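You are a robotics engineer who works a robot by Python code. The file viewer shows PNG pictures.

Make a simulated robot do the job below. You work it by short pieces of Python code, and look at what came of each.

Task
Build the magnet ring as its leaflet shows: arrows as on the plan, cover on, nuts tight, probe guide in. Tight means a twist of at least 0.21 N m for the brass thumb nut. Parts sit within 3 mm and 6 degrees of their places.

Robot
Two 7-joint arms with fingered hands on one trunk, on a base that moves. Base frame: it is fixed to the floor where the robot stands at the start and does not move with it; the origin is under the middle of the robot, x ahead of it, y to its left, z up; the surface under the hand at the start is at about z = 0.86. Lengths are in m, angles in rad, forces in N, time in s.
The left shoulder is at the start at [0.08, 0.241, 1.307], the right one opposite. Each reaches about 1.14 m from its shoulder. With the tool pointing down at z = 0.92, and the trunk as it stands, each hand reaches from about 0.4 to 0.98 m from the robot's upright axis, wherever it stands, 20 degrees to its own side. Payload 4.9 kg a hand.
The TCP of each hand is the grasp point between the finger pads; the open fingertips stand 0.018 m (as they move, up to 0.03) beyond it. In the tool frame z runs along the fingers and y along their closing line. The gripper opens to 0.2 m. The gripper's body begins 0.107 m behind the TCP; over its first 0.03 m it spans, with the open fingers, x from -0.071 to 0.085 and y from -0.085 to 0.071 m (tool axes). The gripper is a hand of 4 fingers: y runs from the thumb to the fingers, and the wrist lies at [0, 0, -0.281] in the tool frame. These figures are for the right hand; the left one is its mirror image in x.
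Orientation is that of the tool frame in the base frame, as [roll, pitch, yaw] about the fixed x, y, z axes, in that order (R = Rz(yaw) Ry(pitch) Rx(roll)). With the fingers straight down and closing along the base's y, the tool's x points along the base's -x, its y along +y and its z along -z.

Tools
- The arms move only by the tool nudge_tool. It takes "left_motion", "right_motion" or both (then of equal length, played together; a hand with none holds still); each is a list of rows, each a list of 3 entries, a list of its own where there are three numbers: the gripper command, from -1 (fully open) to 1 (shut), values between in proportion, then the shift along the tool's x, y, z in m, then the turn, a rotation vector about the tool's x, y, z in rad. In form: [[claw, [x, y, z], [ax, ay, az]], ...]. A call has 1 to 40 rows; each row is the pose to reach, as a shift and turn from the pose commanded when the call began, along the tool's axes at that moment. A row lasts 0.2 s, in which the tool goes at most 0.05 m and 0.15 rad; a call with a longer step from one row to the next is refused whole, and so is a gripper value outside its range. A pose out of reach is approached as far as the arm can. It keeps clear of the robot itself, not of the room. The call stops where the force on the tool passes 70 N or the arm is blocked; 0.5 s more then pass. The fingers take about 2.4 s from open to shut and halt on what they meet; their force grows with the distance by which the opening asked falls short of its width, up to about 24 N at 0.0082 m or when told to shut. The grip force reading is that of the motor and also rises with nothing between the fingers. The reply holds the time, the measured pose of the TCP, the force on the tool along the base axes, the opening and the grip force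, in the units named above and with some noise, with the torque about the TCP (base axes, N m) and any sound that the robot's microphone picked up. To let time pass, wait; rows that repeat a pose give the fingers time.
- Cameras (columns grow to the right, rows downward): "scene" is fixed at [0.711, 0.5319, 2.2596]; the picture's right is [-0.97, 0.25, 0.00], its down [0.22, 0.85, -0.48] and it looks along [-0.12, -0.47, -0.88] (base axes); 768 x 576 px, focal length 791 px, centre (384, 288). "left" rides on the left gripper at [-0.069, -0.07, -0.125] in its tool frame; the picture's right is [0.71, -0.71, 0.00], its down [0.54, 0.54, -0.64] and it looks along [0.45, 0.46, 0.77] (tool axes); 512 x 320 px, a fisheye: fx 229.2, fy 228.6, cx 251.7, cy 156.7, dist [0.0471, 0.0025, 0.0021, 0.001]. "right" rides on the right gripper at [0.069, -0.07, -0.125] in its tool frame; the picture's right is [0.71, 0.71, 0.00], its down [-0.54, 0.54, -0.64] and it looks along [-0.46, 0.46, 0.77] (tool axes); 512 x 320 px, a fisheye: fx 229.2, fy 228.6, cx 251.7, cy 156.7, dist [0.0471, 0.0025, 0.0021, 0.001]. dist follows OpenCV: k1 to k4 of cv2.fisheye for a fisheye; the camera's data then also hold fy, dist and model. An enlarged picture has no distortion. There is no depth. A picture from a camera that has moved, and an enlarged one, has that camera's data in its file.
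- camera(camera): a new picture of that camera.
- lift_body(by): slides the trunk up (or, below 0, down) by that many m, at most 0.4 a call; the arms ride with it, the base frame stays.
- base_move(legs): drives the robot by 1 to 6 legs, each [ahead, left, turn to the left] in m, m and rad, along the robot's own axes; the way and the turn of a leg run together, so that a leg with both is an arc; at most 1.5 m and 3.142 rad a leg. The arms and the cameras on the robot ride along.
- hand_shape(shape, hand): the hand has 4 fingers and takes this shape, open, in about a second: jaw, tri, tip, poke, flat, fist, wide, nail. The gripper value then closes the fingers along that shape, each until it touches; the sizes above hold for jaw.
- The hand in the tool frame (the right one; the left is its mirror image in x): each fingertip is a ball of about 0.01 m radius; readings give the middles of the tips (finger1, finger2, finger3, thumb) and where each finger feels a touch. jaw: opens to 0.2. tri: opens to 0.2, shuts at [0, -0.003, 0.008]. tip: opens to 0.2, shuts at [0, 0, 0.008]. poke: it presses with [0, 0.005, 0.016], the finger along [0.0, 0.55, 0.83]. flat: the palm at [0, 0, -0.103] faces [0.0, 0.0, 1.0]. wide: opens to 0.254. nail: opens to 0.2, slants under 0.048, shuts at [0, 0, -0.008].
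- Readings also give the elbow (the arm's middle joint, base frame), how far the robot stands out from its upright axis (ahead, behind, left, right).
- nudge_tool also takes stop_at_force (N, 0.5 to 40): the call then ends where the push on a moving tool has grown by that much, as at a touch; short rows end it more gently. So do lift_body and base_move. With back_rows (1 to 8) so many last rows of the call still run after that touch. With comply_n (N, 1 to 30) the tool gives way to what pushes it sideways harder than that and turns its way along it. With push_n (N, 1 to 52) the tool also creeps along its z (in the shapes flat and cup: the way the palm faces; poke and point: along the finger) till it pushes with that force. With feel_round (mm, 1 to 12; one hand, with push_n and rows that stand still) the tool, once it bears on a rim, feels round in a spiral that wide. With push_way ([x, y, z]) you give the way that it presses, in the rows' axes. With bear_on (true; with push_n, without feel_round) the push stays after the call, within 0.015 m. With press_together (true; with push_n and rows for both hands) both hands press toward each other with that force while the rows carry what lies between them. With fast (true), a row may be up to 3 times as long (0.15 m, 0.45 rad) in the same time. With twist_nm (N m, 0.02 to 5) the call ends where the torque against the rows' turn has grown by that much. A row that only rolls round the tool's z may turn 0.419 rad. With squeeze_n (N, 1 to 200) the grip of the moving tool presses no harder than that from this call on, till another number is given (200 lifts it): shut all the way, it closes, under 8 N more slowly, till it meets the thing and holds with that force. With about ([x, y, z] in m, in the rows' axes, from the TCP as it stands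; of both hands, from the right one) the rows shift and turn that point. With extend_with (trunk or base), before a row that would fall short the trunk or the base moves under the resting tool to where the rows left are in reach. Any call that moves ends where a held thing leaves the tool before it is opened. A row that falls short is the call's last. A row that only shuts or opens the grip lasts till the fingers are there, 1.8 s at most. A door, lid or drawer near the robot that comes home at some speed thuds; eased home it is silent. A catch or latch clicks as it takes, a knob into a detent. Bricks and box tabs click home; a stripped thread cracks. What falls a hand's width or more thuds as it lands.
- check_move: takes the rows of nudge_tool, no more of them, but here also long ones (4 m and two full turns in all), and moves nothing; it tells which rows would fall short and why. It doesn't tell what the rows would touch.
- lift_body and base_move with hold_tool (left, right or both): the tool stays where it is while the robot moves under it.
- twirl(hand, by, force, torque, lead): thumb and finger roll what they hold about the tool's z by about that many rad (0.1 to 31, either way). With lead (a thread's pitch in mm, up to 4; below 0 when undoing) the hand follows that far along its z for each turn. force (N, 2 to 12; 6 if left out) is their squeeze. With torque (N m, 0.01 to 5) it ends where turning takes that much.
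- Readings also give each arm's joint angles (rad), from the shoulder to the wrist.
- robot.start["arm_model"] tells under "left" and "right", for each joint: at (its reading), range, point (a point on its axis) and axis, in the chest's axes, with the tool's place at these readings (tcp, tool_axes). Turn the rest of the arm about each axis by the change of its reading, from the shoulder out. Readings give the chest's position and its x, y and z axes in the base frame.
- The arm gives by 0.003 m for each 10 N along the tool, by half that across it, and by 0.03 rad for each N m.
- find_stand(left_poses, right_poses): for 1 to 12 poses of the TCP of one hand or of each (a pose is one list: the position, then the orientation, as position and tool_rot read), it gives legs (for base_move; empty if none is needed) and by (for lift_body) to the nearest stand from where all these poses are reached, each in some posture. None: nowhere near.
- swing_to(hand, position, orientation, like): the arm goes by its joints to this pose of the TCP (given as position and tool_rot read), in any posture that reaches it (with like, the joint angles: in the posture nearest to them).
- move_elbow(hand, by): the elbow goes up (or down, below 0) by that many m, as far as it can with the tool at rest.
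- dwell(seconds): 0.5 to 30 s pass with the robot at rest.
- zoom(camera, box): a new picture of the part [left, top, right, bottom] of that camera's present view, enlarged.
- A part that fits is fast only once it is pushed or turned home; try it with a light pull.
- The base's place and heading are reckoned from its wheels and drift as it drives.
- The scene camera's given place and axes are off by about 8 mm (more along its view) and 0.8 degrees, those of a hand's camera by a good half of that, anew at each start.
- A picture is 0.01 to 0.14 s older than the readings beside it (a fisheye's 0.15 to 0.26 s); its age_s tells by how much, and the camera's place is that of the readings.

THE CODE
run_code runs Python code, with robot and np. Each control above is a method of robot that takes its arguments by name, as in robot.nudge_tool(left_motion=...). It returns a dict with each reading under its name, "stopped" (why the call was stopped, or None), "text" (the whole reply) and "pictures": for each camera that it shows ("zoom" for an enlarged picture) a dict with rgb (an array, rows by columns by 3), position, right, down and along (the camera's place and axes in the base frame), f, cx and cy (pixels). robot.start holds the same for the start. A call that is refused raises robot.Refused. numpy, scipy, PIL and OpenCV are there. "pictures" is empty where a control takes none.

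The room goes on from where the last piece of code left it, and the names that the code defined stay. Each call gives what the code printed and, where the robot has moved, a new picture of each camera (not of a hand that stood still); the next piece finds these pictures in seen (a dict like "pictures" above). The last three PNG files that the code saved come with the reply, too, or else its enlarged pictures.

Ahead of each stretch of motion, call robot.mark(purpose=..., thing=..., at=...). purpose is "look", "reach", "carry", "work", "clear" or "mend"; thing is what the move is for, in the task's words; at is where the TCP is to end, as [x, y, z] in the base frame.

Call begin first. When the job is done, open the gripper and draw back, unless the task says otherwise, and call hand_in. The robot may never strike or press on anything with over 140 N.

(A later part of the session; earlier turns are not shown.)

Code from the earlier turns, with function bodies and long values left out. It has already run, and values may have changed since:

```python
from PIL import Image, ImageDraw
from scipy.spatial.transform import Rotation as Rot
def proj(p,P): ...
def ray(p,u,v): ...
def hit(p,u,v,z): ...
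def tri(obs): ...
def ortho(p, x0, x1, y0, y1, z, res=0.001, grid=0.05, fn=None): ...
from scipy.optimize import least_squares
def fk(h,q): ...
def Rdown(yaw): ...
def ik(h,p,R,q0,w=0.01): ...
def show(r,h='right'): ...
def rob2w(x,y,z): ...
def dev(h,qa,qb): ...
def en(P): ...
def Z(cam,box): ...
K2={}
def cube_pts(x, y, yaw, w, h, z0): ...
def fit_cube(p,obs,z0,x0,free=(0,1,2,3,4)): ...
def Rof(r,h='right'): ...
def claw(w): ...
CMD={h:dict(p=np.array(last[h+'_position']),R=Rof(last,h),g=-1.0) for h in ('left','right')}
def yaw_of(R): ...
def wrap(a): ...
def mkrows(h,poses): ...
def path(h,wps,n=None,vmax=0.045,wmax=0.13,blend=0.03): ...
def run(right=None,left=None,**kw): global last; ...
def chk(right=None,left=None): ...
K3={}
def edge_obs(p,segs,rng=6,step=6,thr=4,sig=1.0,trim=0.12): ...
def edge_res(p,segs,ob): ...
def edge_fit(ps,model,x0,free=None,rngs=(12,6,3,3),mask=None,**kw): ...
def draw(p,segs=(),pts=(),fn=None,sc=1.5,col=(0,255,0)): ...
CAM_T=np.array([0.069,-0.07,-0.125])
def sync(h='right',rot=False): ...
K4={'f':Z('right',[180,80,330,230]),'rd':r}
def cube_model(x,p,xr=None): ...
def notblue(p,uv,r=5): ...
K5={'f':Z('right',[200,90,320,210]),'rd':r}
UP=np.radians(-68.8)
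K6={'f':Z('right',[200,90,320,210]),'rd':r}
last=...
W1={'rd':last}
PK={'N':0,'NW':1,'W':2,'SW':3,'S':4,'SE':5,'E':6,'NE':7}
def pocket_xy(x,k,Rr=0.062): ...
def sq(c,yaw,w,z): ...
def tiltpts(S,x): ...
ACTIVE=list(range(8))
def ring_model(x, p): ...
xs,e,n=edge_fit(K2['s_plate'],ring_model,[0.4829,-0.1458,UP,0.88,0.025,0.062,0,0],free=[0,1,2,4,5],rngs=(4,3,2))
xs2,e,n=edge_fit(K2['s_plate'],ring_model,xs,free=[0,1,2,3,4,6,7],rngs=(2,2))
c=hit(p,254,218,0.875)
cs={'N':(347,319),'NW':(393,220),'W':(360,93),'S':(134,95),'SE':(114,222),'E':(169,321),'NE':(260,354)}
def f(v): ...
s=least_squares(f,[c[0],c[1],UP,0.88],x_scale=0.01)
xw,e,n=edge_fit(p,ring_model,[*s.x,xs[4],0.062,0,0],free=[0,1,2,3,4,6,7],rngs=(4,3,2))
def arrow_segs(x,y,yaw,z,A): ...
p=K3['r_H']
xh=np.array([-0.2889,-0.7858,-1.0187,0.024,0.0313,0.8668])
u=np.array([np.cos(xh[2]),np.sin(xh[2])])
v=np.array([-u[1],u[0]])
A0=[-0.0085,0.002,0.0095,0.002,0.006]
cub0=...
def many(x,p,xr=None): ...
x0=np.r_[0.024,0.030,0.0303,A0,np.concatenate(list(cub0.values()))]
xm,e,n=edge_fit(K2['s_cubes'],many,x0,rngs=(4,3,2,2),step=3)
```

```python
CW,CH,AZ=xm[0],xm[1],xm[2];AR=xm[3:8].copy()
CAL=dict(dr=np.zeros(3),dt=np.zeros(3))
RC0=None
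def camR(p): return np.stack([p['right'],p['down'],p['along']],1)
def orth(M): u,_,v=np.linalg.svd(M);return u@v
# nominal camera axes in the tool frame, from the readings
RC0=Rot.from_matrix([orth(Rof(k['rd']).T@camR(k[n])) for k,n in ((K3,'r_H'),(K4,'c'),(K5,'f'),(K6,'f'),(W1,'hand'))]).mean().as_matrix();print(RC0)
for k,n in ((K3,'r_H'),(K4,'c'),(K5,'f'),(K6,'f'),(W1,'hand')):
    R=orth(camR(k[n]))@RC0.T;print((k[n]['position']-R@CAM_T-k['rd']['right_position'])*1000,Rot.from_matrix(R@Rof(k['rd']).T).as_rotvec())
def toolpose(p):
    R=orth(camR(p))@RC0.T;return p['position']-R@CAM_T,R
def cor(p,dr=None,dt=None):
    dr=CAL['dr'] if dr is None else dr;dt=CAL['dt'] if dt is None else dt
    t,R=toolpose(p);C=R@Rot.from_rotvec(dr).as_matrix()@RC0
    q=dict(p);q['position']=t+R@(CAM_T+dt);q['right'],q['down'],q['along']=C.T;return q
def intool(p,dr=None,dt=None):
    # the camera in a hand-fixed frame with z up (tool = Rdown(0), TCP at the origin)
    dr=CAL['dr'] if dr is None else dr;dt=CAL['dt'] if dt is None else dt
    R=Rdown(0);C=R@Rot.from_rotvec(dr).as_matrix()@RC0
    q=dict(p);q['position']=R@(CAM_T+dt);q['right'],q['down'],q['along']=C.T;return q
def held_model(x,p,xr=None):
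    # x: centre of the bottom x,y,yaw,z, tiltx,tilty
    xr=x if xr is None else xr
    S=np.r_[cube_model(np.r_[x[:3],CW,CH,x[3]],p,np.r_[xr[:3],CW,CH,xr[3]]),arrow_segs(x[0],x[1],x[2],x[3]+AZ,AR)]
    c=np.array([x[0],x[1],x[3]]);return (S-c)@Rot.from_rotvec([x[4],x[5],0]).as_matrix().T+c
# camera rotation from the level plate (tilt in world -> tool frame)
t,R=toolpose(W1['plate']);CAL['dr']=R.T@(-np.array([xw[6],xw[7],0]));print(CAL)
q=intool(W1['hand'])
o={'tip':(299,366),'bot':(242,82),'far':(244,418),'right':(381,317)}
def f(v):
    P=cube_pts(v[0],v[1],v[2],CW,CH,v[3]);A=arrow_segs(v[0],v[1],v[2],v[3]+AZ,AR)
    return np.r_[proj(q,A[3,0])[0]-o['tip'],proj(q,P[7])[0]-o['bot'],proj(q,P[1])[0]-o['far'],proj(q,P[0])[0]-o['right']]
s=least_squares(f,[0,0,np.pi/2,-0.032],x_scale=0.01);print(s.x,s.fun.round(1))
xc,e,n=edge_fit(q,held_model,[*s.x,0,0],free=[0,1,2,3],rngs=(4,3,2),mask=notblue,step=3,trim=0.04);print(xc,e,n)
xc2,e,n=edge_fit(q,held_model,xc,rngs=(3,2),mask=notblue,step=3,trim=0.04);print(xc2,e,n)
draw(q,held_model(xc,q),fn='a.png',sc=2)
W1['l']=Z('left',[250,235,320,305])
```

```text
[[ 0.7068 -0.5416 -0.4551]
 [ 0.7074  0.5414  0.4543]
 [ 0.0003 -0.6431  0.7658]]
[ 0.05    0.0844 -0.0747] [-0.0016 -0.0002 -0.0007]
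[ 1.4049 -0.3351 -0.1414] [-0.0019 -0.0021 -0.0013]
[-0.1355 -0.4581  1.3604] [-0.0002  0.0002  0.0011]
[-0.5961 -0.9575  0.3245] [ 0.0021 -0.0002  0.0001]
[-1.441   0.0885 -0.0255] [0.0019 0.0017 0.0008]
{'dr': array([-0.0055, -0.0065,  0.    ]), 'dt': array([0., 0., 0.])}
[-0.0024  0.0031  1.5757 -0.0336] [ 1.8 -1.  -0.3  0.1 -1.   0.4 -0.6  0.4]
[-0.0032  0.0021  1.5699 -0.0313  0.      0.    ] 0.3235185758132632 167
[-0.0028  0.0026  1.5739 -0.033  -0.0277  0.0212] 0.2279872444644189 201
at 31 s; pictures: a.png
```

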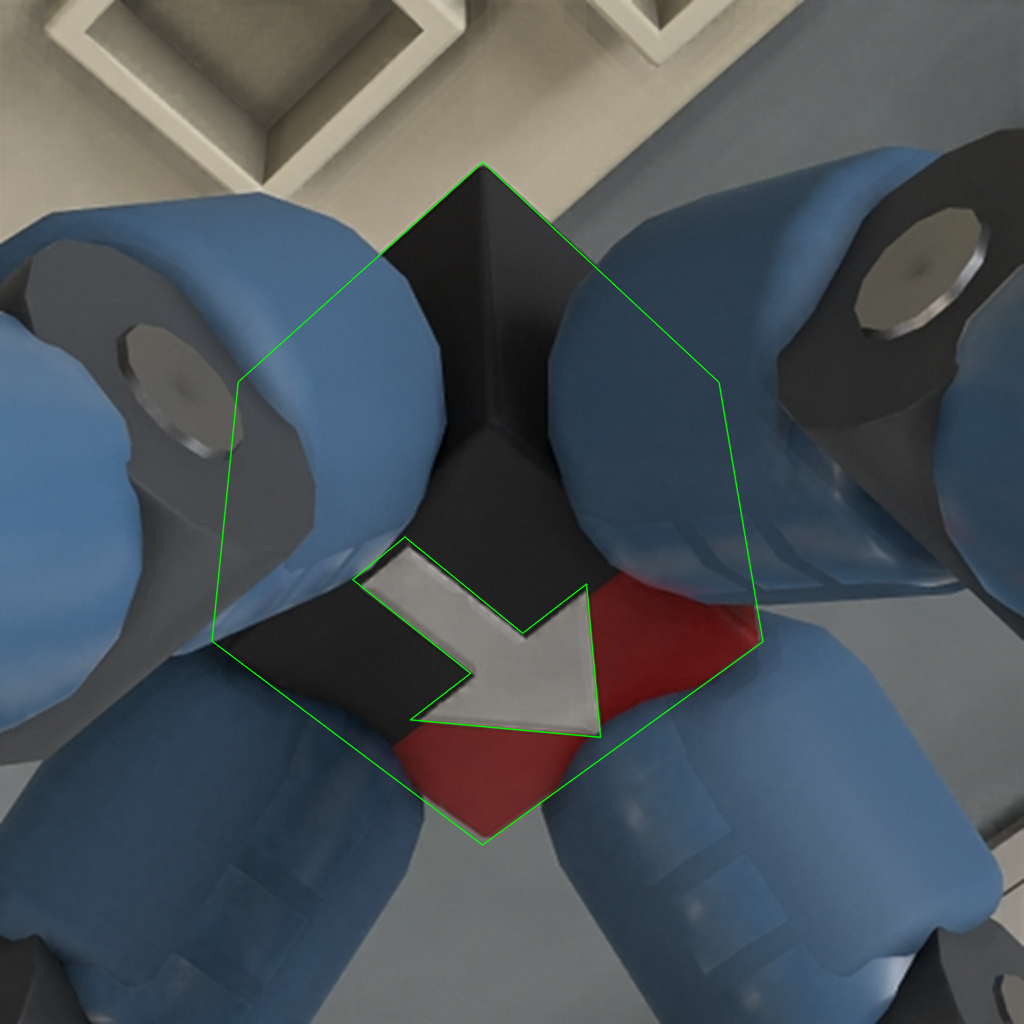

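```python
def full_cube(x,p,xr=None):
    xr=x if xr is None else xr
    return np.r_[cube_model(x[:6],p,xr[:6]),arrow_segs(x[0],x[1],x[2],x[5]+x[6],x[7:12])]
pa,pb=cor(K3['r_H']),cor(K4['c'])
xa,e,n=edge_fit(pa,full_cube,[-0.2889,-0.7858,-1.0187,CW,CH,0.862,AZ,*AR],free=[0,1,2,5],rngs=(25,15,8,4),mask=notblue);print(xa,e,n)
xa,e,n=edge_fit(pa,full_cube,xa,free=[0,1,2,4,5,6,7,8,9,10,11],rngs=(4,3,3),mask=notblue);print(xa*1000,e,n)
xb,e,n=edge_fit(pb,full_cube,xa,free=[0,1,2,5],rngs=(15,8,4,3),mask=notblue);print(xb*1000,e,n)
xj,e,n=edge_fit([pa,pb],full_cube,xb,rngs=(10,6,4,3),mask=notblue);print(xj*1000,e,n)
draw(pa,full_cube(xj,pa),fn='a.png');draw(pb,full_cube(xj,pb),fn='b.png');Image.fromarray(W1['l']['rgb']).save('c.png')
```

```text
[-0.2901 -0.7905 -0.9129  0.0246  0.0305  0.8585  0.031  -0.0096  0.0008
  0.0105  0.0023  0.0077] 0.47898020228574056 79
[ -289.7779  -790.1132 -1016.591     24.553     27.4612   862.445
    13.2253   666.0207   -41.0219    54.3096     2.2379   -52.5625] 0.08408731615291384 97
[ -288.9559  -790.6966 -1014.9628    24.553     27.4612   862.0261
    13.2253   666.0207   -41.0219    54.3096     2.2379   -52.5625] 0.10935356739606447 63
[    -290.0259     -791.8979    -1018.5765       24.9516       32.3472
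      858.4294    -8275.0829      666.0206 13112331.7782    14159.8928
        2.2379  7315545.7971] 0.21227239227122302 217
at 31 s; pictures: a.png, b.png, c.png
```

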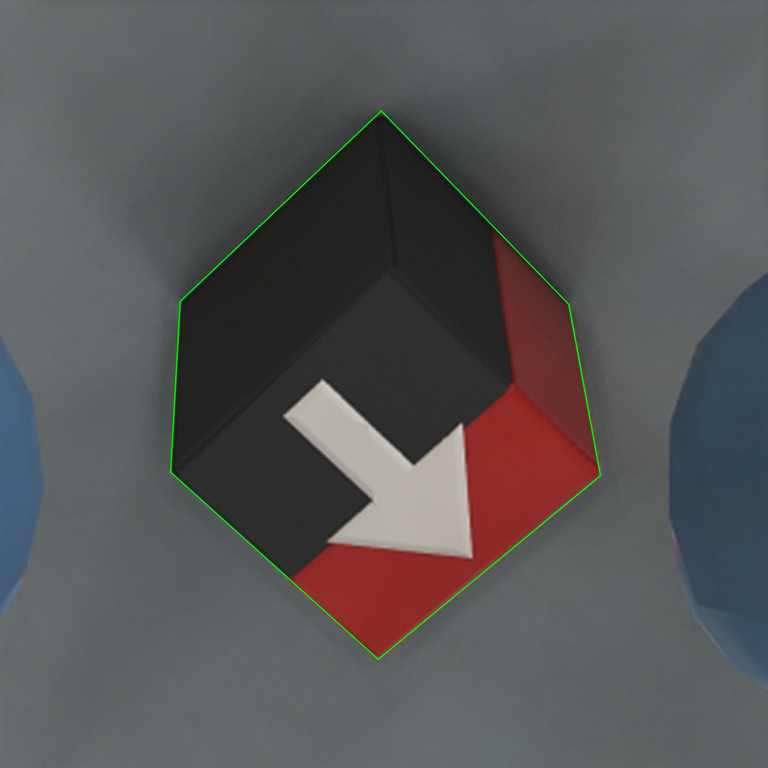

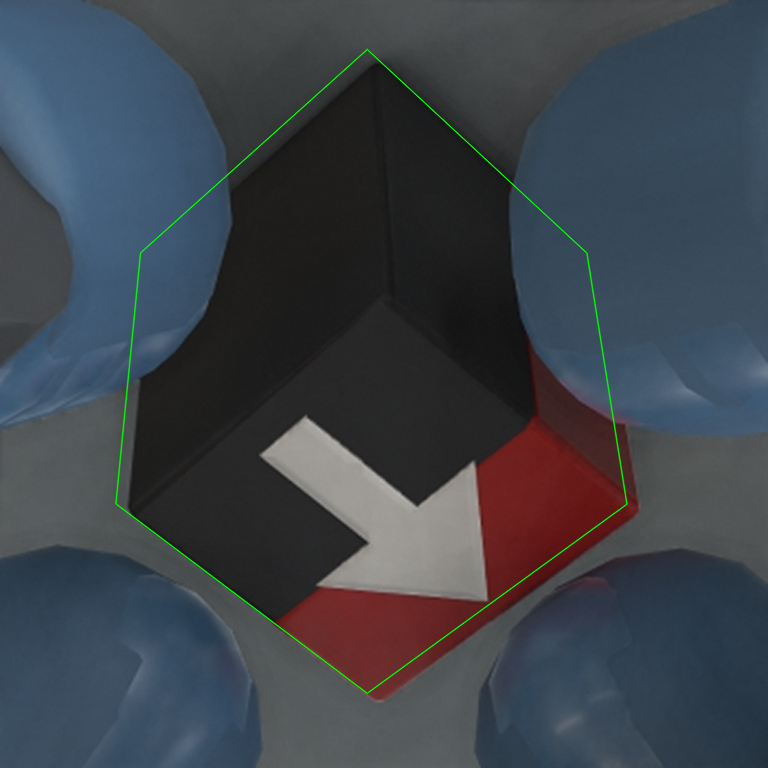

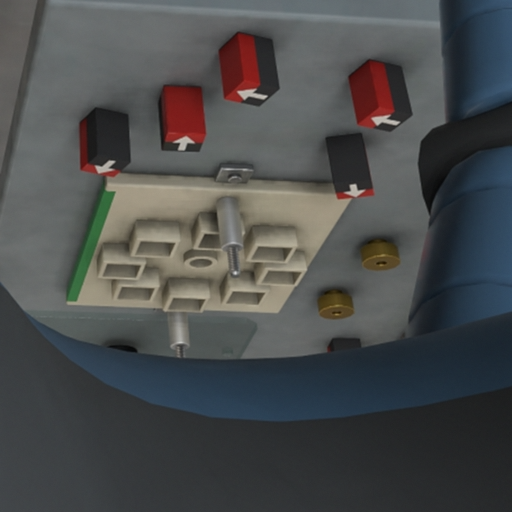

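```python
for nm,p in (('K4f',K4['f']),('K4c',K4['c']),('W1full',W1['full']),('W1plate',W1['plate']),('now',Z('right',[150,0,330,130]))):
    t,R=toolpose(p);print(nm,t,Rot.from_matrix(R).as_euler('xyz'),p['age_s'])
print(K4['rd']['right_position'],K4['rd']['right_tool_rot'],W1['rd']['right_position'],W1['rd']['right_tool_rot'])
def fixshape(x,p,xr=None):
    xr=x if xr is None else xr
    return np.r_[cube_model(np.r_[x[:3],CW,CH,x[3]],p,np.r_[xr[:3],CW,CH,xr[3]]),arrow_segs(x[0],x[1],x[2],x[3]+AZ,AR)]
def init_cube(p,obs,x0):
    def f(v):
        P=cube_pts(v[0],v[1],v[2],CW,CH,v[3]);return np.concatenate([proj(p,P[i])[0]-uv for i,uv in obs.items()])
    return least_squares(f,x0,x_scale=0.01).x
pa=cor(K3['r_H']);xa=init_cube(pa,{1:(251,437),0:(400,315),2:(114,314),7:(254,76),4:(378,200),6:(121,202)},[-0.289,-0.786,-1.02,0.862])
xa,e,n=edge_fit(pa,fixshape,xa,rngs=(5,3,3),mask=notblue);print(xa,e,n)
xa2,e,n=edge_fit(pa,full_cube,[*xa[:3],CW,CH,xa[3],AZ,*AR],free=[0,1,2,4,5,6,7,8,9,10,11],rngs=(4,3),mask=notblue);print(xa2*1000,e,n)
for nm in ('f','c'):
    pb=cor(K4[nm]);sc_=1
    o={1:(266,284),0:(343,228),2:(192,229),7:(266,95)} if nm=='f' else {1:(251,468),0:(426,340),2:(85,341),7:(251,41)}
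    xb=init_cube(pb,o,xa);xb,e,n=edge_fit(pb,fixshape,xb,rngs=(5,3,3),mask=notblue);print(nm,xb,e,n)
```

```text
K4f [-0.2925 -0.7857  0.9   ] [3.1415 0.0022 0.5517] 0.188
K4c [-0.2925 -0.7857  0.9   ] [3.1415 0.0022 0.5517] 0.188
W1full [ 0.5093 -0.1946  1.02  ] [-3.1366 -0.0011  0.3708] 0.202
W1plate [ 0.5093 -0.1946  1.02  ] [-3.1366 -0.0011  0.3708] 0.202
now [ 0.5093 -0.1946  1.02  ] [-3.1366 -0.0011  0.3708] 0.202
[-0.2939, -0.7854, 0.9001] [-3.139, 0.003, 0.553] [0.5107, -0.1947, 1.02] [-3.139, -0.002, 0.37]
[-0.2897 -0.7892 -1.0227  0.865 ] 0.38775992853981844 237
[ -289.7809  -790.072  -1017.7035    24.553     31.5992   862.5674
    32.0354    -9.6011     0.8946    10.4729     2.2284     7.5606] 0.11688285002121575 235
f [-0.2888 -0.7898 -1.0154  0.864 ] 0.21852252276534528 92
c [-0.2888 -0.7895 -1.0178  0.8645] 0.42147248893544853 217
at 31 s; pictures: 075_zoom.png
```

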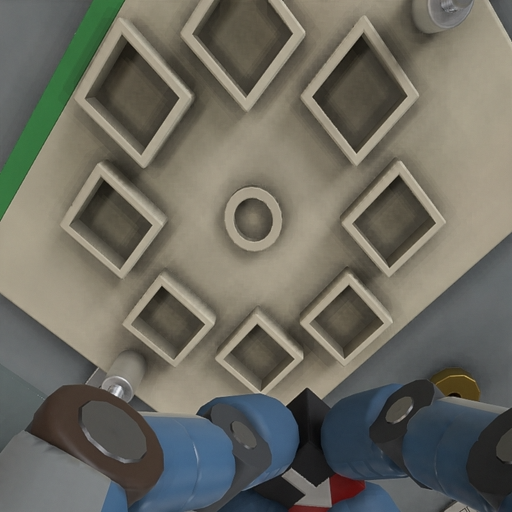

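```python
def rcube(x,y,yaw,z0,sh,p,ref=None,tilt=(0,0)):
    w,h,r=sh[:3];ref=(x,y,yaw,z0) if ref is None else ref
    S=cube_model(np.array([x,y,yaw,w-2*r,h-2*r,z0+r]),p,np.array([ref[0],ref[1],ref[2],0.024,0.03,ref[3]]))
    c=np.array([x,y,z0]);Rt=Rot.from_rotvec([tilt[0],tilt[1],0]).as_matrix()
    S=(S-c)@Rt.T+c;cc=c+Rt@[0,0,h/2];out=[]
    for A,B in S:
        n=np.cross(B-A,A-p['position']);n/=np.linalg.norm(n);n*=np.sign(n@(A-cc));out.append((A+n*r,B+n*r))
    Ar=(arrow_segs(x,y,yaw,z0+h+sh[3],sh[4:9])-c)@Rt.T+c
    return np.r_[np.array(out),Ar]
pa=cor(K3['r_H']);pb=cor(K4['c']);ps_=K2['s_cubes'];pa['id']=0;pb['id']=1;ps_['id']=2
def jm(x,p,xr=None):
    xr=x if xr is None else xr
    sh=x[:9].copy()
    if p['id']<2:
        i=9+4*p['id'];return rcube(*x[i:i+4],sh,p,xr[i:i+4])
    sh[4:]+=np.array([-1,-1,1.7,1,2.2])*x[32]
    return np.concatenate([rcube(*x[17+3*i:20+3*i],x[33],sh,p,np.r_[xr[17+3*i:20+3*i],0.86]) for i in range(5)])
x0=np.r_[0.0246,0.031,0.0003,0.0004,xa2[7:12],xa2[[0,1,2,5]],xb,xm[8:],0.00005,0.8593]
xj,e,n=edge_fit([pa,pb,ps_],jm,x0,free=range(33),rngs=(5,3,3),mask=lambda p,uv:p['id']==2 or notblue(p,uv),step=4);print(xj[:9]*1000,xj[9:17],xj[32]*1000,e,n)
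SH=xj[:9].copy()
def one(x,p,xr=None):
    xr=x if xr is None else xr
    return rcube(*x[:4],SH,p,xr[:4],tilt=x[4:6])
q=intool(W1['hand'])
xc,e,n=edge_fit(q,one,[-0.0028,0.0026,1.572,-0.033,0,0],free=[0,1,2,3],rngs=(5,3,2),mask=notblue,step=3,trim=0.05);print(xc,e,n)
xc2,e,n=edge_fit(q,one,xc,rngs=(3,2),mask=notblue,step=3,trim=0.05);print(xc2,e,n)
draw(q,one(xc2,q),fn='a.png',sc=2);
```

```text
[24.686  31.3817  0.7266  0.2843 -9.5105  0.8848 10.3751  2.2049  7.4812] [-0.2896 -0.789  -1.0174  0.8651 -0.2887 -0.7895 -1.0176  0.864 ] 0.08628428778404298 0.1524113950707492 1228
[-0.0032  0.0022  1.5803 -0.0318  0.      0.    ] 0.4058297272871688 191
[-0.0029  0.0025  1.5746 -0.0332 -0.0188  0.0136] 0.08580991880935096 196
at 31 s; pictures: a.png
```

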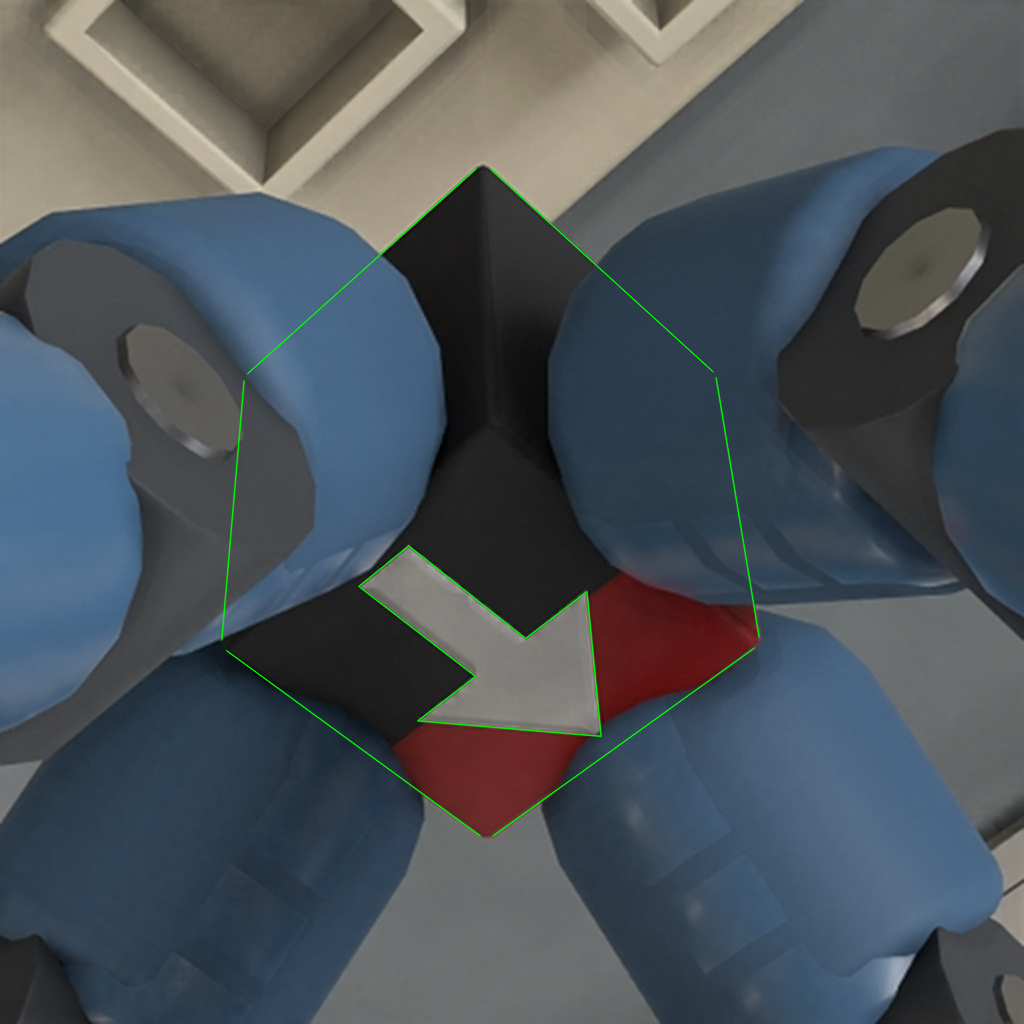

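```python
SCL=1.0135
SH=xj[:9]*SCL;RR=0.062*SCL;PIN=0.02587*SCL;PH=0.012
CAL['dt']=np.array([-0.0014,-0.0036,0.0])
def beige(p,uv,r=4):
    a=p['rgb'][max(0,int(uv[1])-r):int(uv[1])+r+1,max(0,int(uv[0])-r):int(uv[0])+r+1].reshape(-1,3).astype(float)
    return np.all((a[:,0]>a[:,2]*1.04)&(a[:,0]<a[:,1]*1.25)&(a.sum(1)>110))
def T_of(x,y,yaw,z,tx,ty):
    T=np.eye(4);T[:3,:3]=Rot.from_rotvec([tx,ty,0]).as_matrix()@Rot.from_euler('z',yaw).as_matrix();T[:3,3]=[x,y,z];return T
def Thand(p):
    t,R=toolpose(p);T=np.eye(4);T[:3,:3]=R@Rdown(0).T;T[:3,3]=t;return T
def fit_ring(p,x0,free=(0,1,2,3,6,7),rngs=(10,5,3,2),fn=None):
    q=cor(p);x,e,n=edge_fit(q,ring_model,x0,free=free,rngs=rngs,mask=beige,step=4)
    if fn: draw(q,ring_model(x,q),fn=fn,sc=2)
    return x,e,n
def fit_held(p,x0,fn=None,rngs=(12,6,3)):
    q=intool(p)
    def am(x,p): return one(x,p)[-7:]
    x,e,n=edge_fit(q,am,x0,free=[0,1,2],rngs=rngs,mask=notblue,step=3)
    x,e,n=edge_fit(q,one,x,rngs=(8,4,3,2),mask=notblue,step=3,trim=0.05)
    if fn: draw(q,one(x,q),fn=fn,sc=2)
    return x,e,n
xr1,e,n=fit_ring(W1['plate'],[0.5085,-0.1425,xw[2],0.882,PIN,RR,0,0],rngs=(12,8,5,3,2));print(xr1,e,n)
xc1,e,n=fit_held(W1['hand'],[-0.0006,-0.0001,1.5746,-0.0353,-0.0188,0.0136]);print(xc1,e,n)
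def target_T(xr,k,arrow,dz):
    T=T_of(*xr[:4],*xr[6:8]);a=k*np.pi/4
    return T@T_of(RR*np.cos(a),RR*np.sin(a),arrow,dz,0,0)
def relmove(p,xr,xc,k,arrow,dz):
    """tool pose to command so the held cube's bottom is dz over pocket k"""
    Th=Thand(p);Tn=target_T(xr,k,arrow,dz)@np.linalg.inv(T_of(*xc));D=np.linalg.inv(Th)@Tn
    c=CMD['right'];Rh=c['R']@Rdown(0).T
    return c['p']+Rh@D[:3,3],Rh@D[:3,:3]@Rdown(0),D
def resync(p,h='right'):
    t,R=toolpose(p);CMD[h]['p']=t;CMD[h]['R']=R
resync(W1['plate'])
P,R,D=relmove(W1['plate'],xr1,xc1,0,0,0.006);print(P,Rot.from_matrix(R).as_euler('xyz'),D[:3,3],Rot.from_matrix(D[:3,:3]).as_rotvec())
```

```text
[ 0.5064 -0.1446 -1.1937  0.8826  0.0262  0.0628  0.0007  0.0002] 0.09431848811128285 421
[-0.0006 -0.0001  1.5745 -0.0353 -0.0189  0.0136] 0.08335250796545907 196
[ 0.5292 -0.2025  0.9239] [3.1234 0.0135 0.3733] [-0.0156  0.0151 -0.096 ] [ 0.0232 -0.0146  0.0026]
at 31 s; pictures: none, as the robot has not moved
```

```python
print(fit_held(K5['f'],xc1),fit_held(K6['f'],xc1))
def line(P,R,g=None,n=None,vmax=0.04,wmax=0.12,h='right',via=None):
    c=CMD[h];g=c['g'] if g is None else g;rv=Rot.from_matrix(c['R'].T@R).as_rotvec()
    L=np.linalg.norm(P-c['p']);n=n or max(2,int(np.ceil(max(L/vmax,np.linalg.norm(rv)/wmax)/0.66)))
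    out=[]
    for i in range(1,n+1):
        s=i/n;s=s*s*(3-2*s);p=c['p']+(P-c['p'])*s
        if via=='xyfirst': s2=min(1,i/n*1.5);s2=s2*s2*(3-2*s2);p[:2]=(c['p']+(P-c['p'])*s2)[:2]
        out.append((p,c['R']@Rot.from_rotvec(rv*s).as_matrix(),c['g']+(g-c['g'])*s))
    return out
robot.mark(purpose='carry',thing='magnet cube for the far (top) pocket',at=(P-[0,0,0.018]).tolist())
r=run(right=line(P,R,vmax=0.025,via='xyfirst'));show(r)
W2={'rd':r,'hand':Z('right',[215,85,305,175]),'plate':Z('right',[150,0,370,140])}
print(toolpose(W2['hand'])[0],Rot.from_matrix(toolpose(W2['hand'])[1]).as_euler('xyz'))
xr2,e,n=fit_ring(W2['plate'],xr1,fn='a.png');print(xr2,e,n)
xc2,e,n=fit_held(W2['hand'],xc1,fn='b.png');print(xc2,e,n)
P,R,D=relmove(W2['plate'],xr2,xc2,0,0,0.0);print(D[:3,3]*1000,Rot.from_matrix(D[:3,:3]).as_rotvec())
```

```text
(array([-0.0001, -0.0004,  1.5637, -0.0354, -0.0062,  0.0057]), 0.07605747543821856, 138) (array([-0.0005, -0.0002,  1.5802, -0.0353, -0.0109,  0.0093]), 0.07095678153602175, 136)
t 32.9 stopped None
  position [0.5287, -0.2022, 0.9241]
  tool_rot [3.119, 0.014, 0.373]
  force [0.2, -0.1, -1.0]
  moment [0.0, -0.01, 0.0]
  width 0.0215
  grip_force 11.9
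  fingertips [[0.0192, -0.0008, 0.0081], [0.0003, 0.0202, 0.0081], [-0.0199, -0.0004, 0.0077], [0.0003, -0.0185, 0.007]]
  joint angles [0.49, 1.314, -1.909, 1.752, 1.215, -1.302, 1.346]
[ 0.5285 -0.2035  0.9254] [3.1179 0.0125 0.3721]
[ 0.5061 -0.1451 -1.1932  0.8848  0.0262  0.0628 -0.006  -0.0083] 0.14820896587693297 249
[-0.0017 -0.0006  1.5829 -0.0342 -0.0132  0.0342] 0.16375047243916221 190
[-0.1264  0.0298 -5.7374] [-0.002  -0.0162 -0.0066]
at 33 s; pictures: scene, right, a.png, b.png
```

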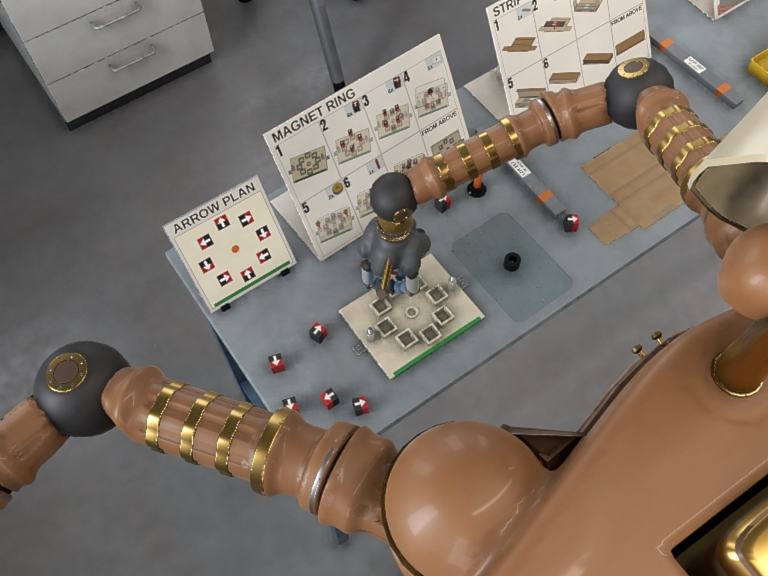

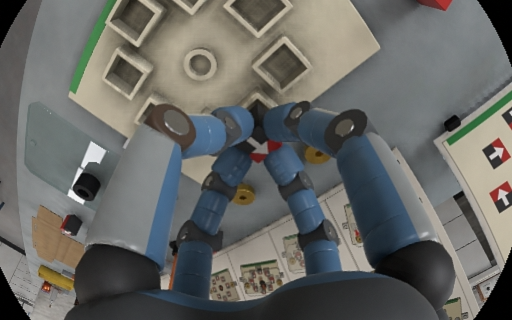

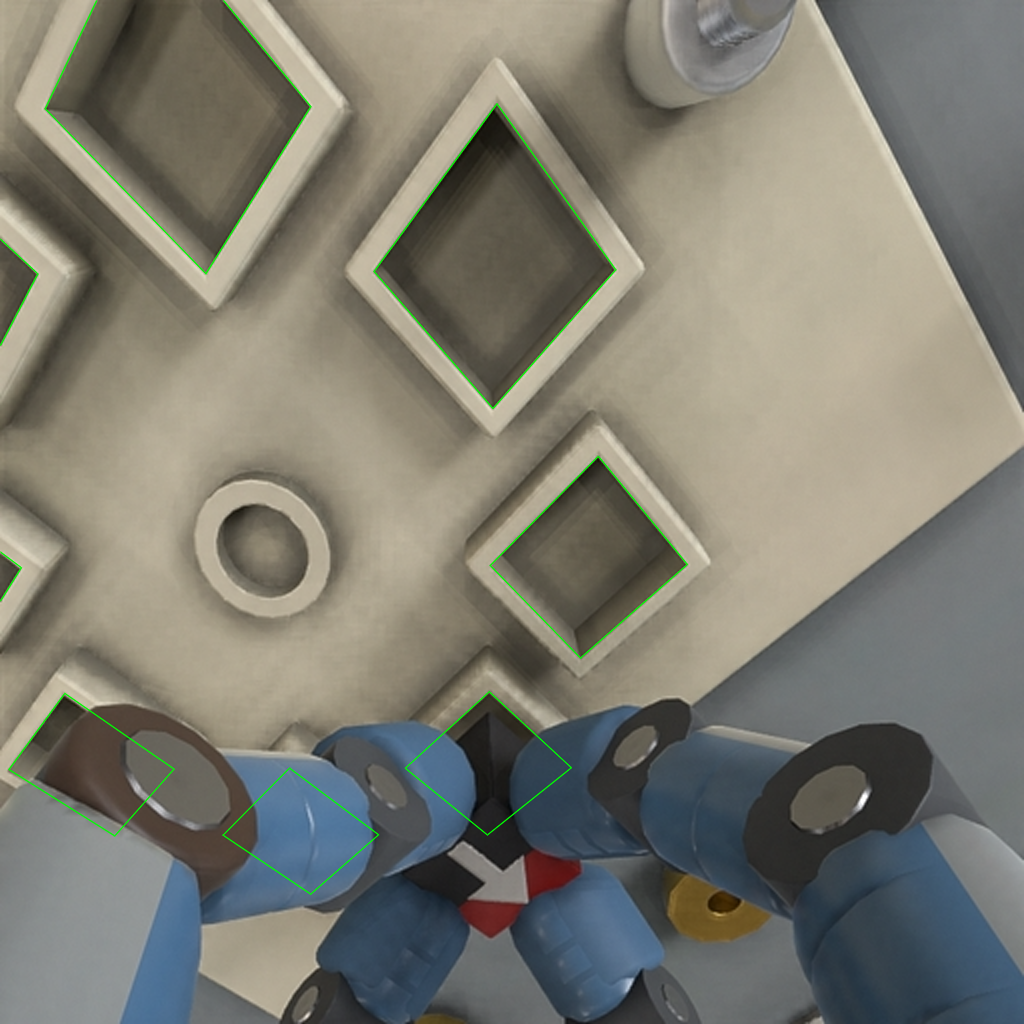

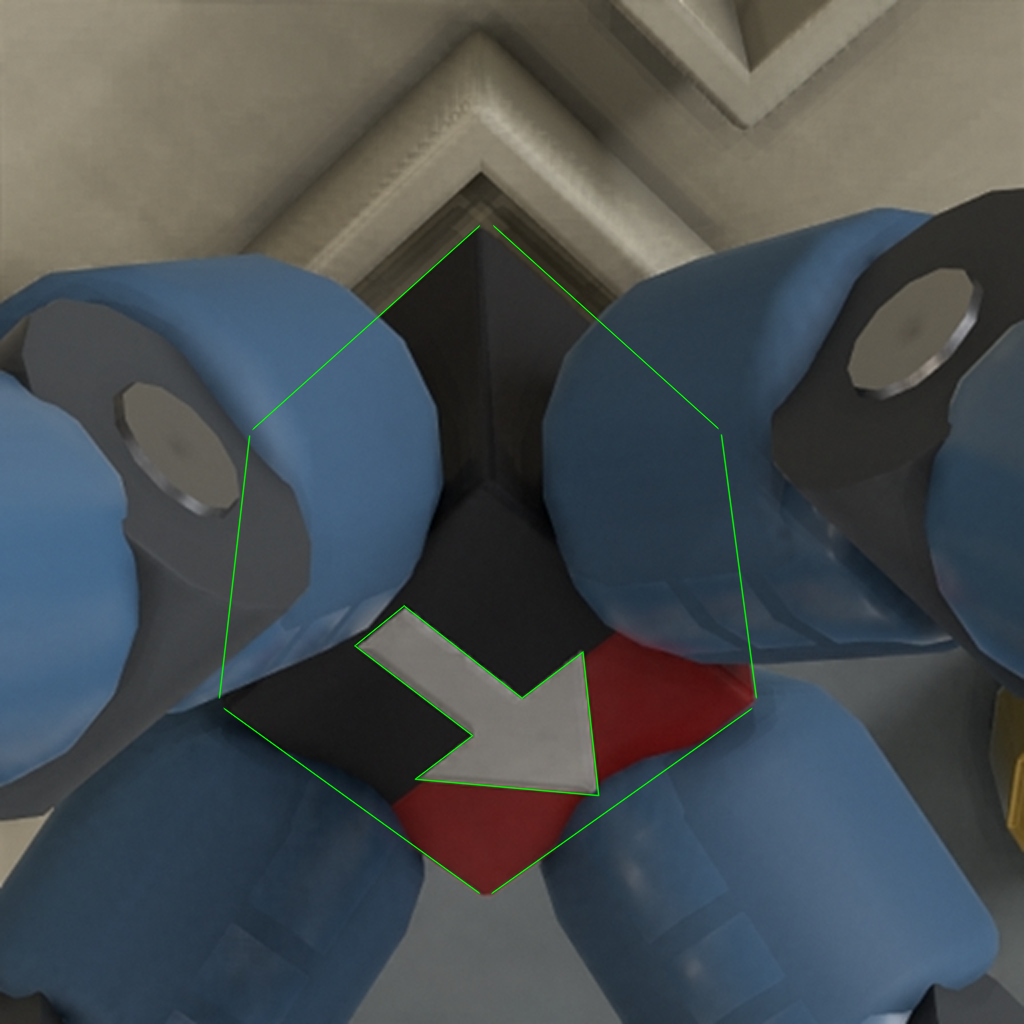

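```python
def resid_report(p,x):
    q=cor(p);S=ring_model(x,q);ob=[o for o in edge_obs(q,S,4,step=4) if beige(q,o[2])];r=edge_res(q,S,ob);I=np.array([o[0] for o in ob])
    for k in range(8): print(k,[ (round(float(np.median(r[I==4*k+j])),2),int((I==4*k+j).sum())) if (I==4*k+j).any() else None for j in range(4)])
resid_report(W2['plate'],xr2)
W2['plate2']=Z('right',[90,0,330,135]);W2['corner']=Z('right',[235,80,283,128])
for nm in ('plate','plate2'):
    print(fit_ring(W2[nm],xr2,free=(0,1,2,3,4,6,7),rngs=(6,4,3,3)),fit_ring(W2[nm],[*xr2[:6],0,0],free=(0,1,2,3),rngs=(6,4,3,3)))
x,e,n=fit_ring(W2['plate2'],xr2,rngs=(6,4,3,3),fn='a.png');resid_report(W2['plate2'],x)
im=W2['corner']['rgb'].astype(float);Image.fromarray(np.clip((im/255)**0.55*255,0,255).astype(np.uint8)).resize((1024,1024),Image.BICUBIC).save('b.png')
```

```text
0 [None, None, (-0.03, 5), (-0.07, 2)]
1 [(0.16, 17), (-0.2, 16), (0.22, 14), (0.15, 16)]
2 [(-0.01, 23), (0.26, 22), (0.33, 7), (-0.02, 21)]
3 [(0.18, 24), (0.05, 28), (0.14, 14), (0.21, 16)]
4 [(0.1, 6), None, None, (0.12, 2)]
5 [(-0.0, 1), None, None, None]
6 [None, None, (0.14, 9), (1.05, 1)]
7 [None, None, None, None]
(array([ 0.5061, -0.1451, -1.1931,  0.8849,  0.0263,  0.0628, -0.0088,
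       -0.0063]), 0.06265576059736687, 248) (array([ 0.5061, -0.1451, -1.1941,  0.8849,  0.0262,  0.0628,  0.    ,
        0.    ]), 0.1192718949586922, 245)
(array([ 0.5061, -0.145 , -1.1933,  0.8849,  0.0263,  0.0628, -0.009 ,
       -0.0051]), 0.0614907750382474, 340) (array([ 0.5062, -0.1451, -1.1939,  0.8846,  0.0262,  0.0628,  0.    ,
        0.    ]), 0.18746630265667868, 338)
0 [None, None, (0.05, 2), None]
1 [(0.13, 15), (-0.36, 13), (0.14, 12), (0.08, 14)]
2 [(-0.01, 20), (0.3, 19), (0.29, 5), (0.01, 18)]
3 [(0.14, 21), (0.12, 24), (0.1, 24), (0.02, 18)]
4 [(0.2, 16), (-0.05, 23), (0.02, 19), (0.22, 17)]
5 [(0.12, 11), (-0.01, 17), (0.23, 13), (-0.09, 13)]
6 [None, None, (0.21, 5), (-0.11, 2)]
7 [None, None, None, None]
at 33 s; pictures: a.png, b.png
```

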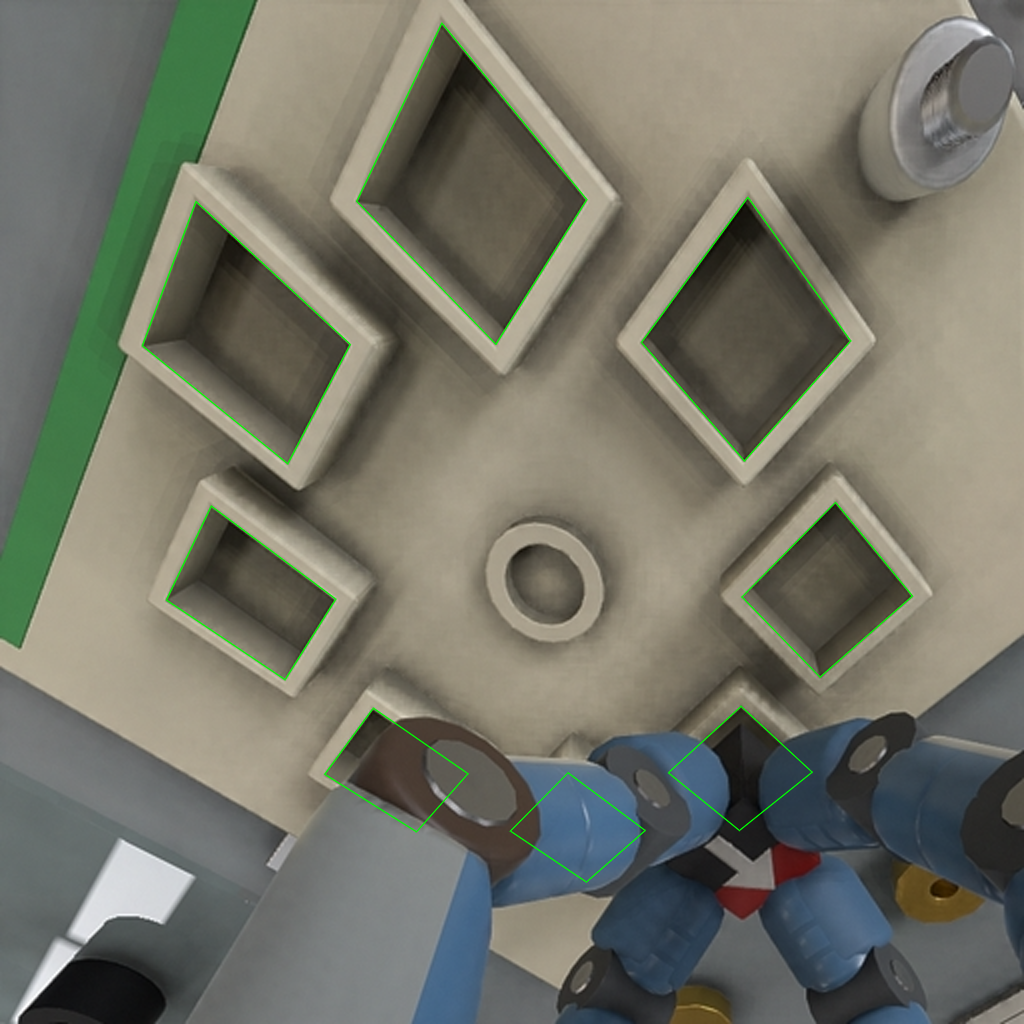

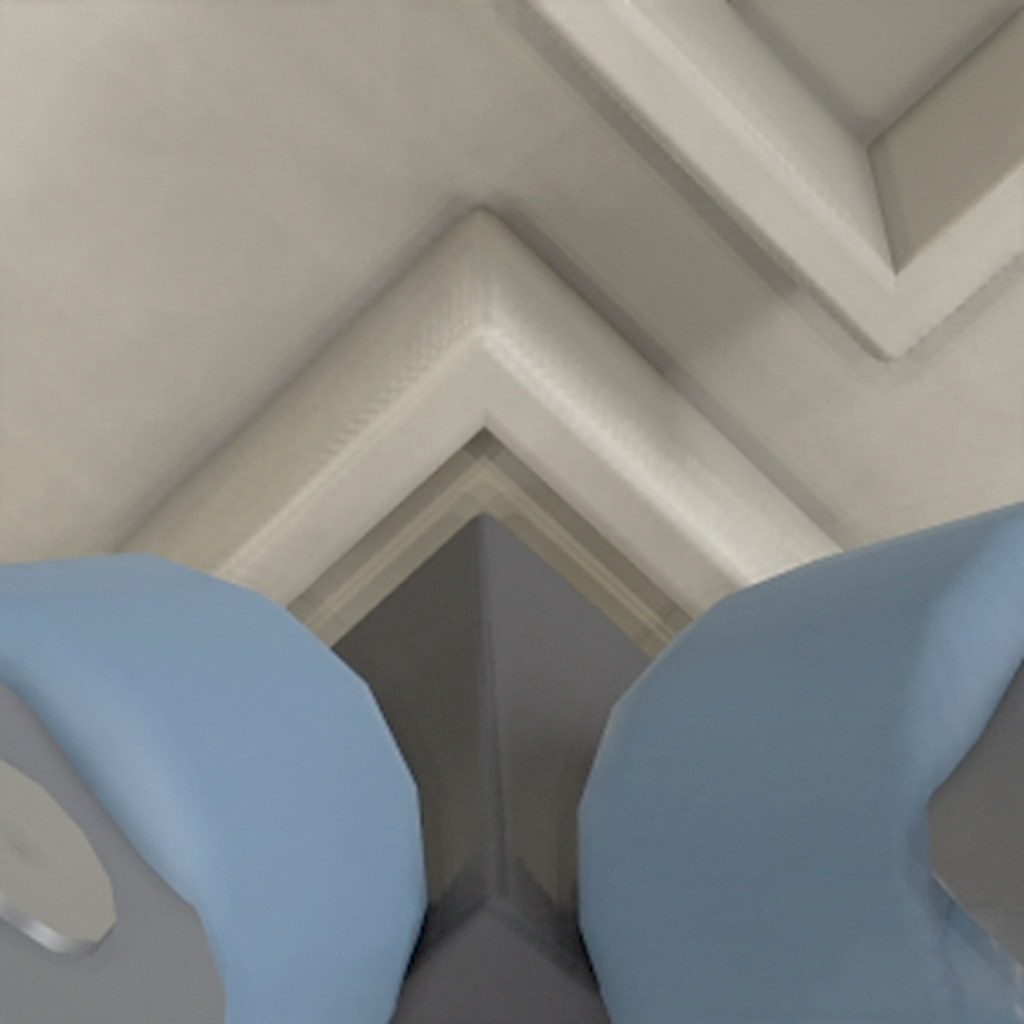

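```python
PIN=0.0263
def gam(p,g=0.5):
    q=dict(p);q['raw']=p['rgb'];q['rgb']=((p['rgb']/255.)**g*255).astype(np.uint8);return q
def notblue2(p,uv,r=5):
    a=p.get('raw',p['rgb'])[max(0,int(uv[1])-r):int(uv[1])+r+1,max(0,int(uv[0])-r):int(uv[0])+r+1].reshape(-1,3).astype(float)
    return np.mean(a[:,2]>1.35*a[:,0]+6)<0.03
def fit_held(p,x0,fn=None,rngs=(12,6,3),r2=(4,3,2)):
    q=gam(intool(p))
    def am(x,p): return one(x,p)[-7:]
    x,e,n=edge_fit(q,am,x0,free=[0,1,2],rngs=rngs,mask=notblue2,step=3)
    x,e,n=edge_fit(q,one,x,rngs=r2,mask=notblue2,step=3,trim=0.05,thr=2.5)
    if fn: draw(q,one(x,q),fn=fn,sc=2)
    return x,e,n
print(fit_held(W1['hand'],xc1))
xc2,e,n=fit_held(W2['hand'],xc1,fn='b.png');print(xc2,e,n)
xr2,e,n=fit_ring(W2['plate2'],[*xr2[:4],PIN,RR,0,0],rngs=(6,4,3,3));print(xr2,e,n)
P,R,D=relmove(W2['plate2'],xr2,xc2,0,0,0.0);print(D[:3,3]*1000,Rot.from_matrix(D[:3,:3]).as_rotvec())
# offset of the cube's bottom in the pocket's frame
def offs(p,xr,xc,k,arrow):
    E=np.linalg.inv(target_T(xr,k,arrow,0))@Thand(p)@T_of(*xc);return (E[:3,3]*1000).round(2),Rot.from_matrix(E[:3,:3]).as_rotvec().round(4)
print(offs(W2['plate2'],xr2,xc2,0,0))
```

```text
(array([-0.0006, -0.0001,  1.5747, -0.0353, -0.0182,  0.0131]), 0.0776380241837007, 198)
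[-0.0009 -0.0004  1.5813 -0.0349 -0.0174  0.0194] 0.10684936936810943 197
[ 0.5061 -0.145  -1.1933  0.8849  0.0263  0.0628 -0.009  -0.0051] 0.06189514467378761 340
[-0.592  -0.4551 -4.9255] [ 0.0038 -0.0055 -0.0053]
(array([ 0.25, -0.33,  4.94]), array([0.0055, 0.0039, 0.0054]))
at 33 s; pictures: b.png
```

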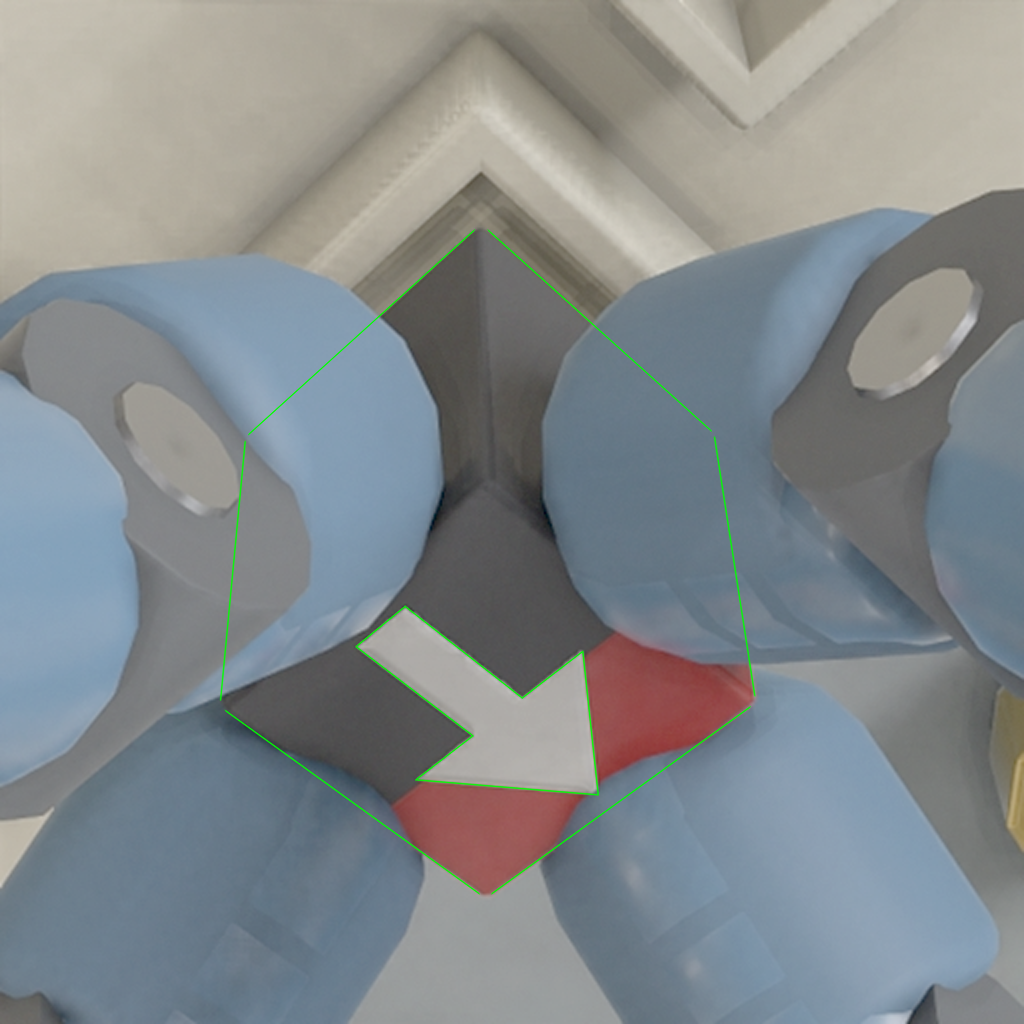

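```python
q=cor(W2['corner']);a=hit(q,449,136,xr2[3])
zs=np.arange(0.005,0.02,0.0002);err=[np.linalg.norm(proj(q,a-[0,0,z])[0]-[434,74]) for z in zs];PH=zs[np.argmin(err)];print('depth',PH,min(err))
def insert_rows(p,xr,xc,k,arrow,depth,first=0.002,step=0.003):
    out=[]
    for dz in np.r_[first,np.arange(first-step,-depth,-step),-depth]:
        P,R,D=relmove(p,xr,xc,k,arrow,dz);out.append((P,R,CMD['right']['g']))
    return out
ps=insert_rows(W2['plate2'],xr2,xc2,0,0,PH+0.0015)
robot.mark(purpose='carry',thing='magnet cube into the far (top) pocket',at=ps[-1][0].tolist())
z0=last['right_position'][2]
r=run(right=ps,stop_at_force=4);show(r);print(z0-r['right_position'][2],r.get('right_touch'))
W3={'rd':r,'hand':Z('right',[215,85,305,175]),'plate':Z('right',[90,0,330,135])}
xr3,e,n=fit_ring(W3['plate'],xr2);print(xr3,e,n)
```

```text
depth 0.013199999999999986 0.46802973469843023
t 34.9 stopped stopped in row 7 (right hand): the force on the tool changed by as much as was asked; the commanded pose now lies on the row's line, as far along as the tool got
  position [0.5301, -0.2024, 0.9067]
  tool_rot [3.12, 0.014, 0.371]
  force [-0.3, 1.2, 0.1]
  moment [0.02, 0.02, -0.03]
  width 0.0216
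  grip_force 12.3
  fingertips [[0.0192, -0.0008, 0.0081], [0.0009, 0.0192, 0.008], [-0.0199, -0.0004, 0.0077], [0.0003, -0.0185, 0.007]]
  joint angles [0.483, 1.288, -1.92, 1.724, 1.194, -1.292, 1.337]
0.017400000000000082 [[0.0122, 0.0, 0.008], [0.0002, 0.0138, 0.0077], [-0.0131, 0.0001, 0.0083], [0.0005, -0.0119, 0.007]]
[ 0.5068 -0.1437 -1.1945  0.8847  0.0263  0.0628  0.0011  0.0019] 0.06780655134074692 377
at 35 s; pictures: scene, right, 083_zoom.png, 084_zoom.png
```

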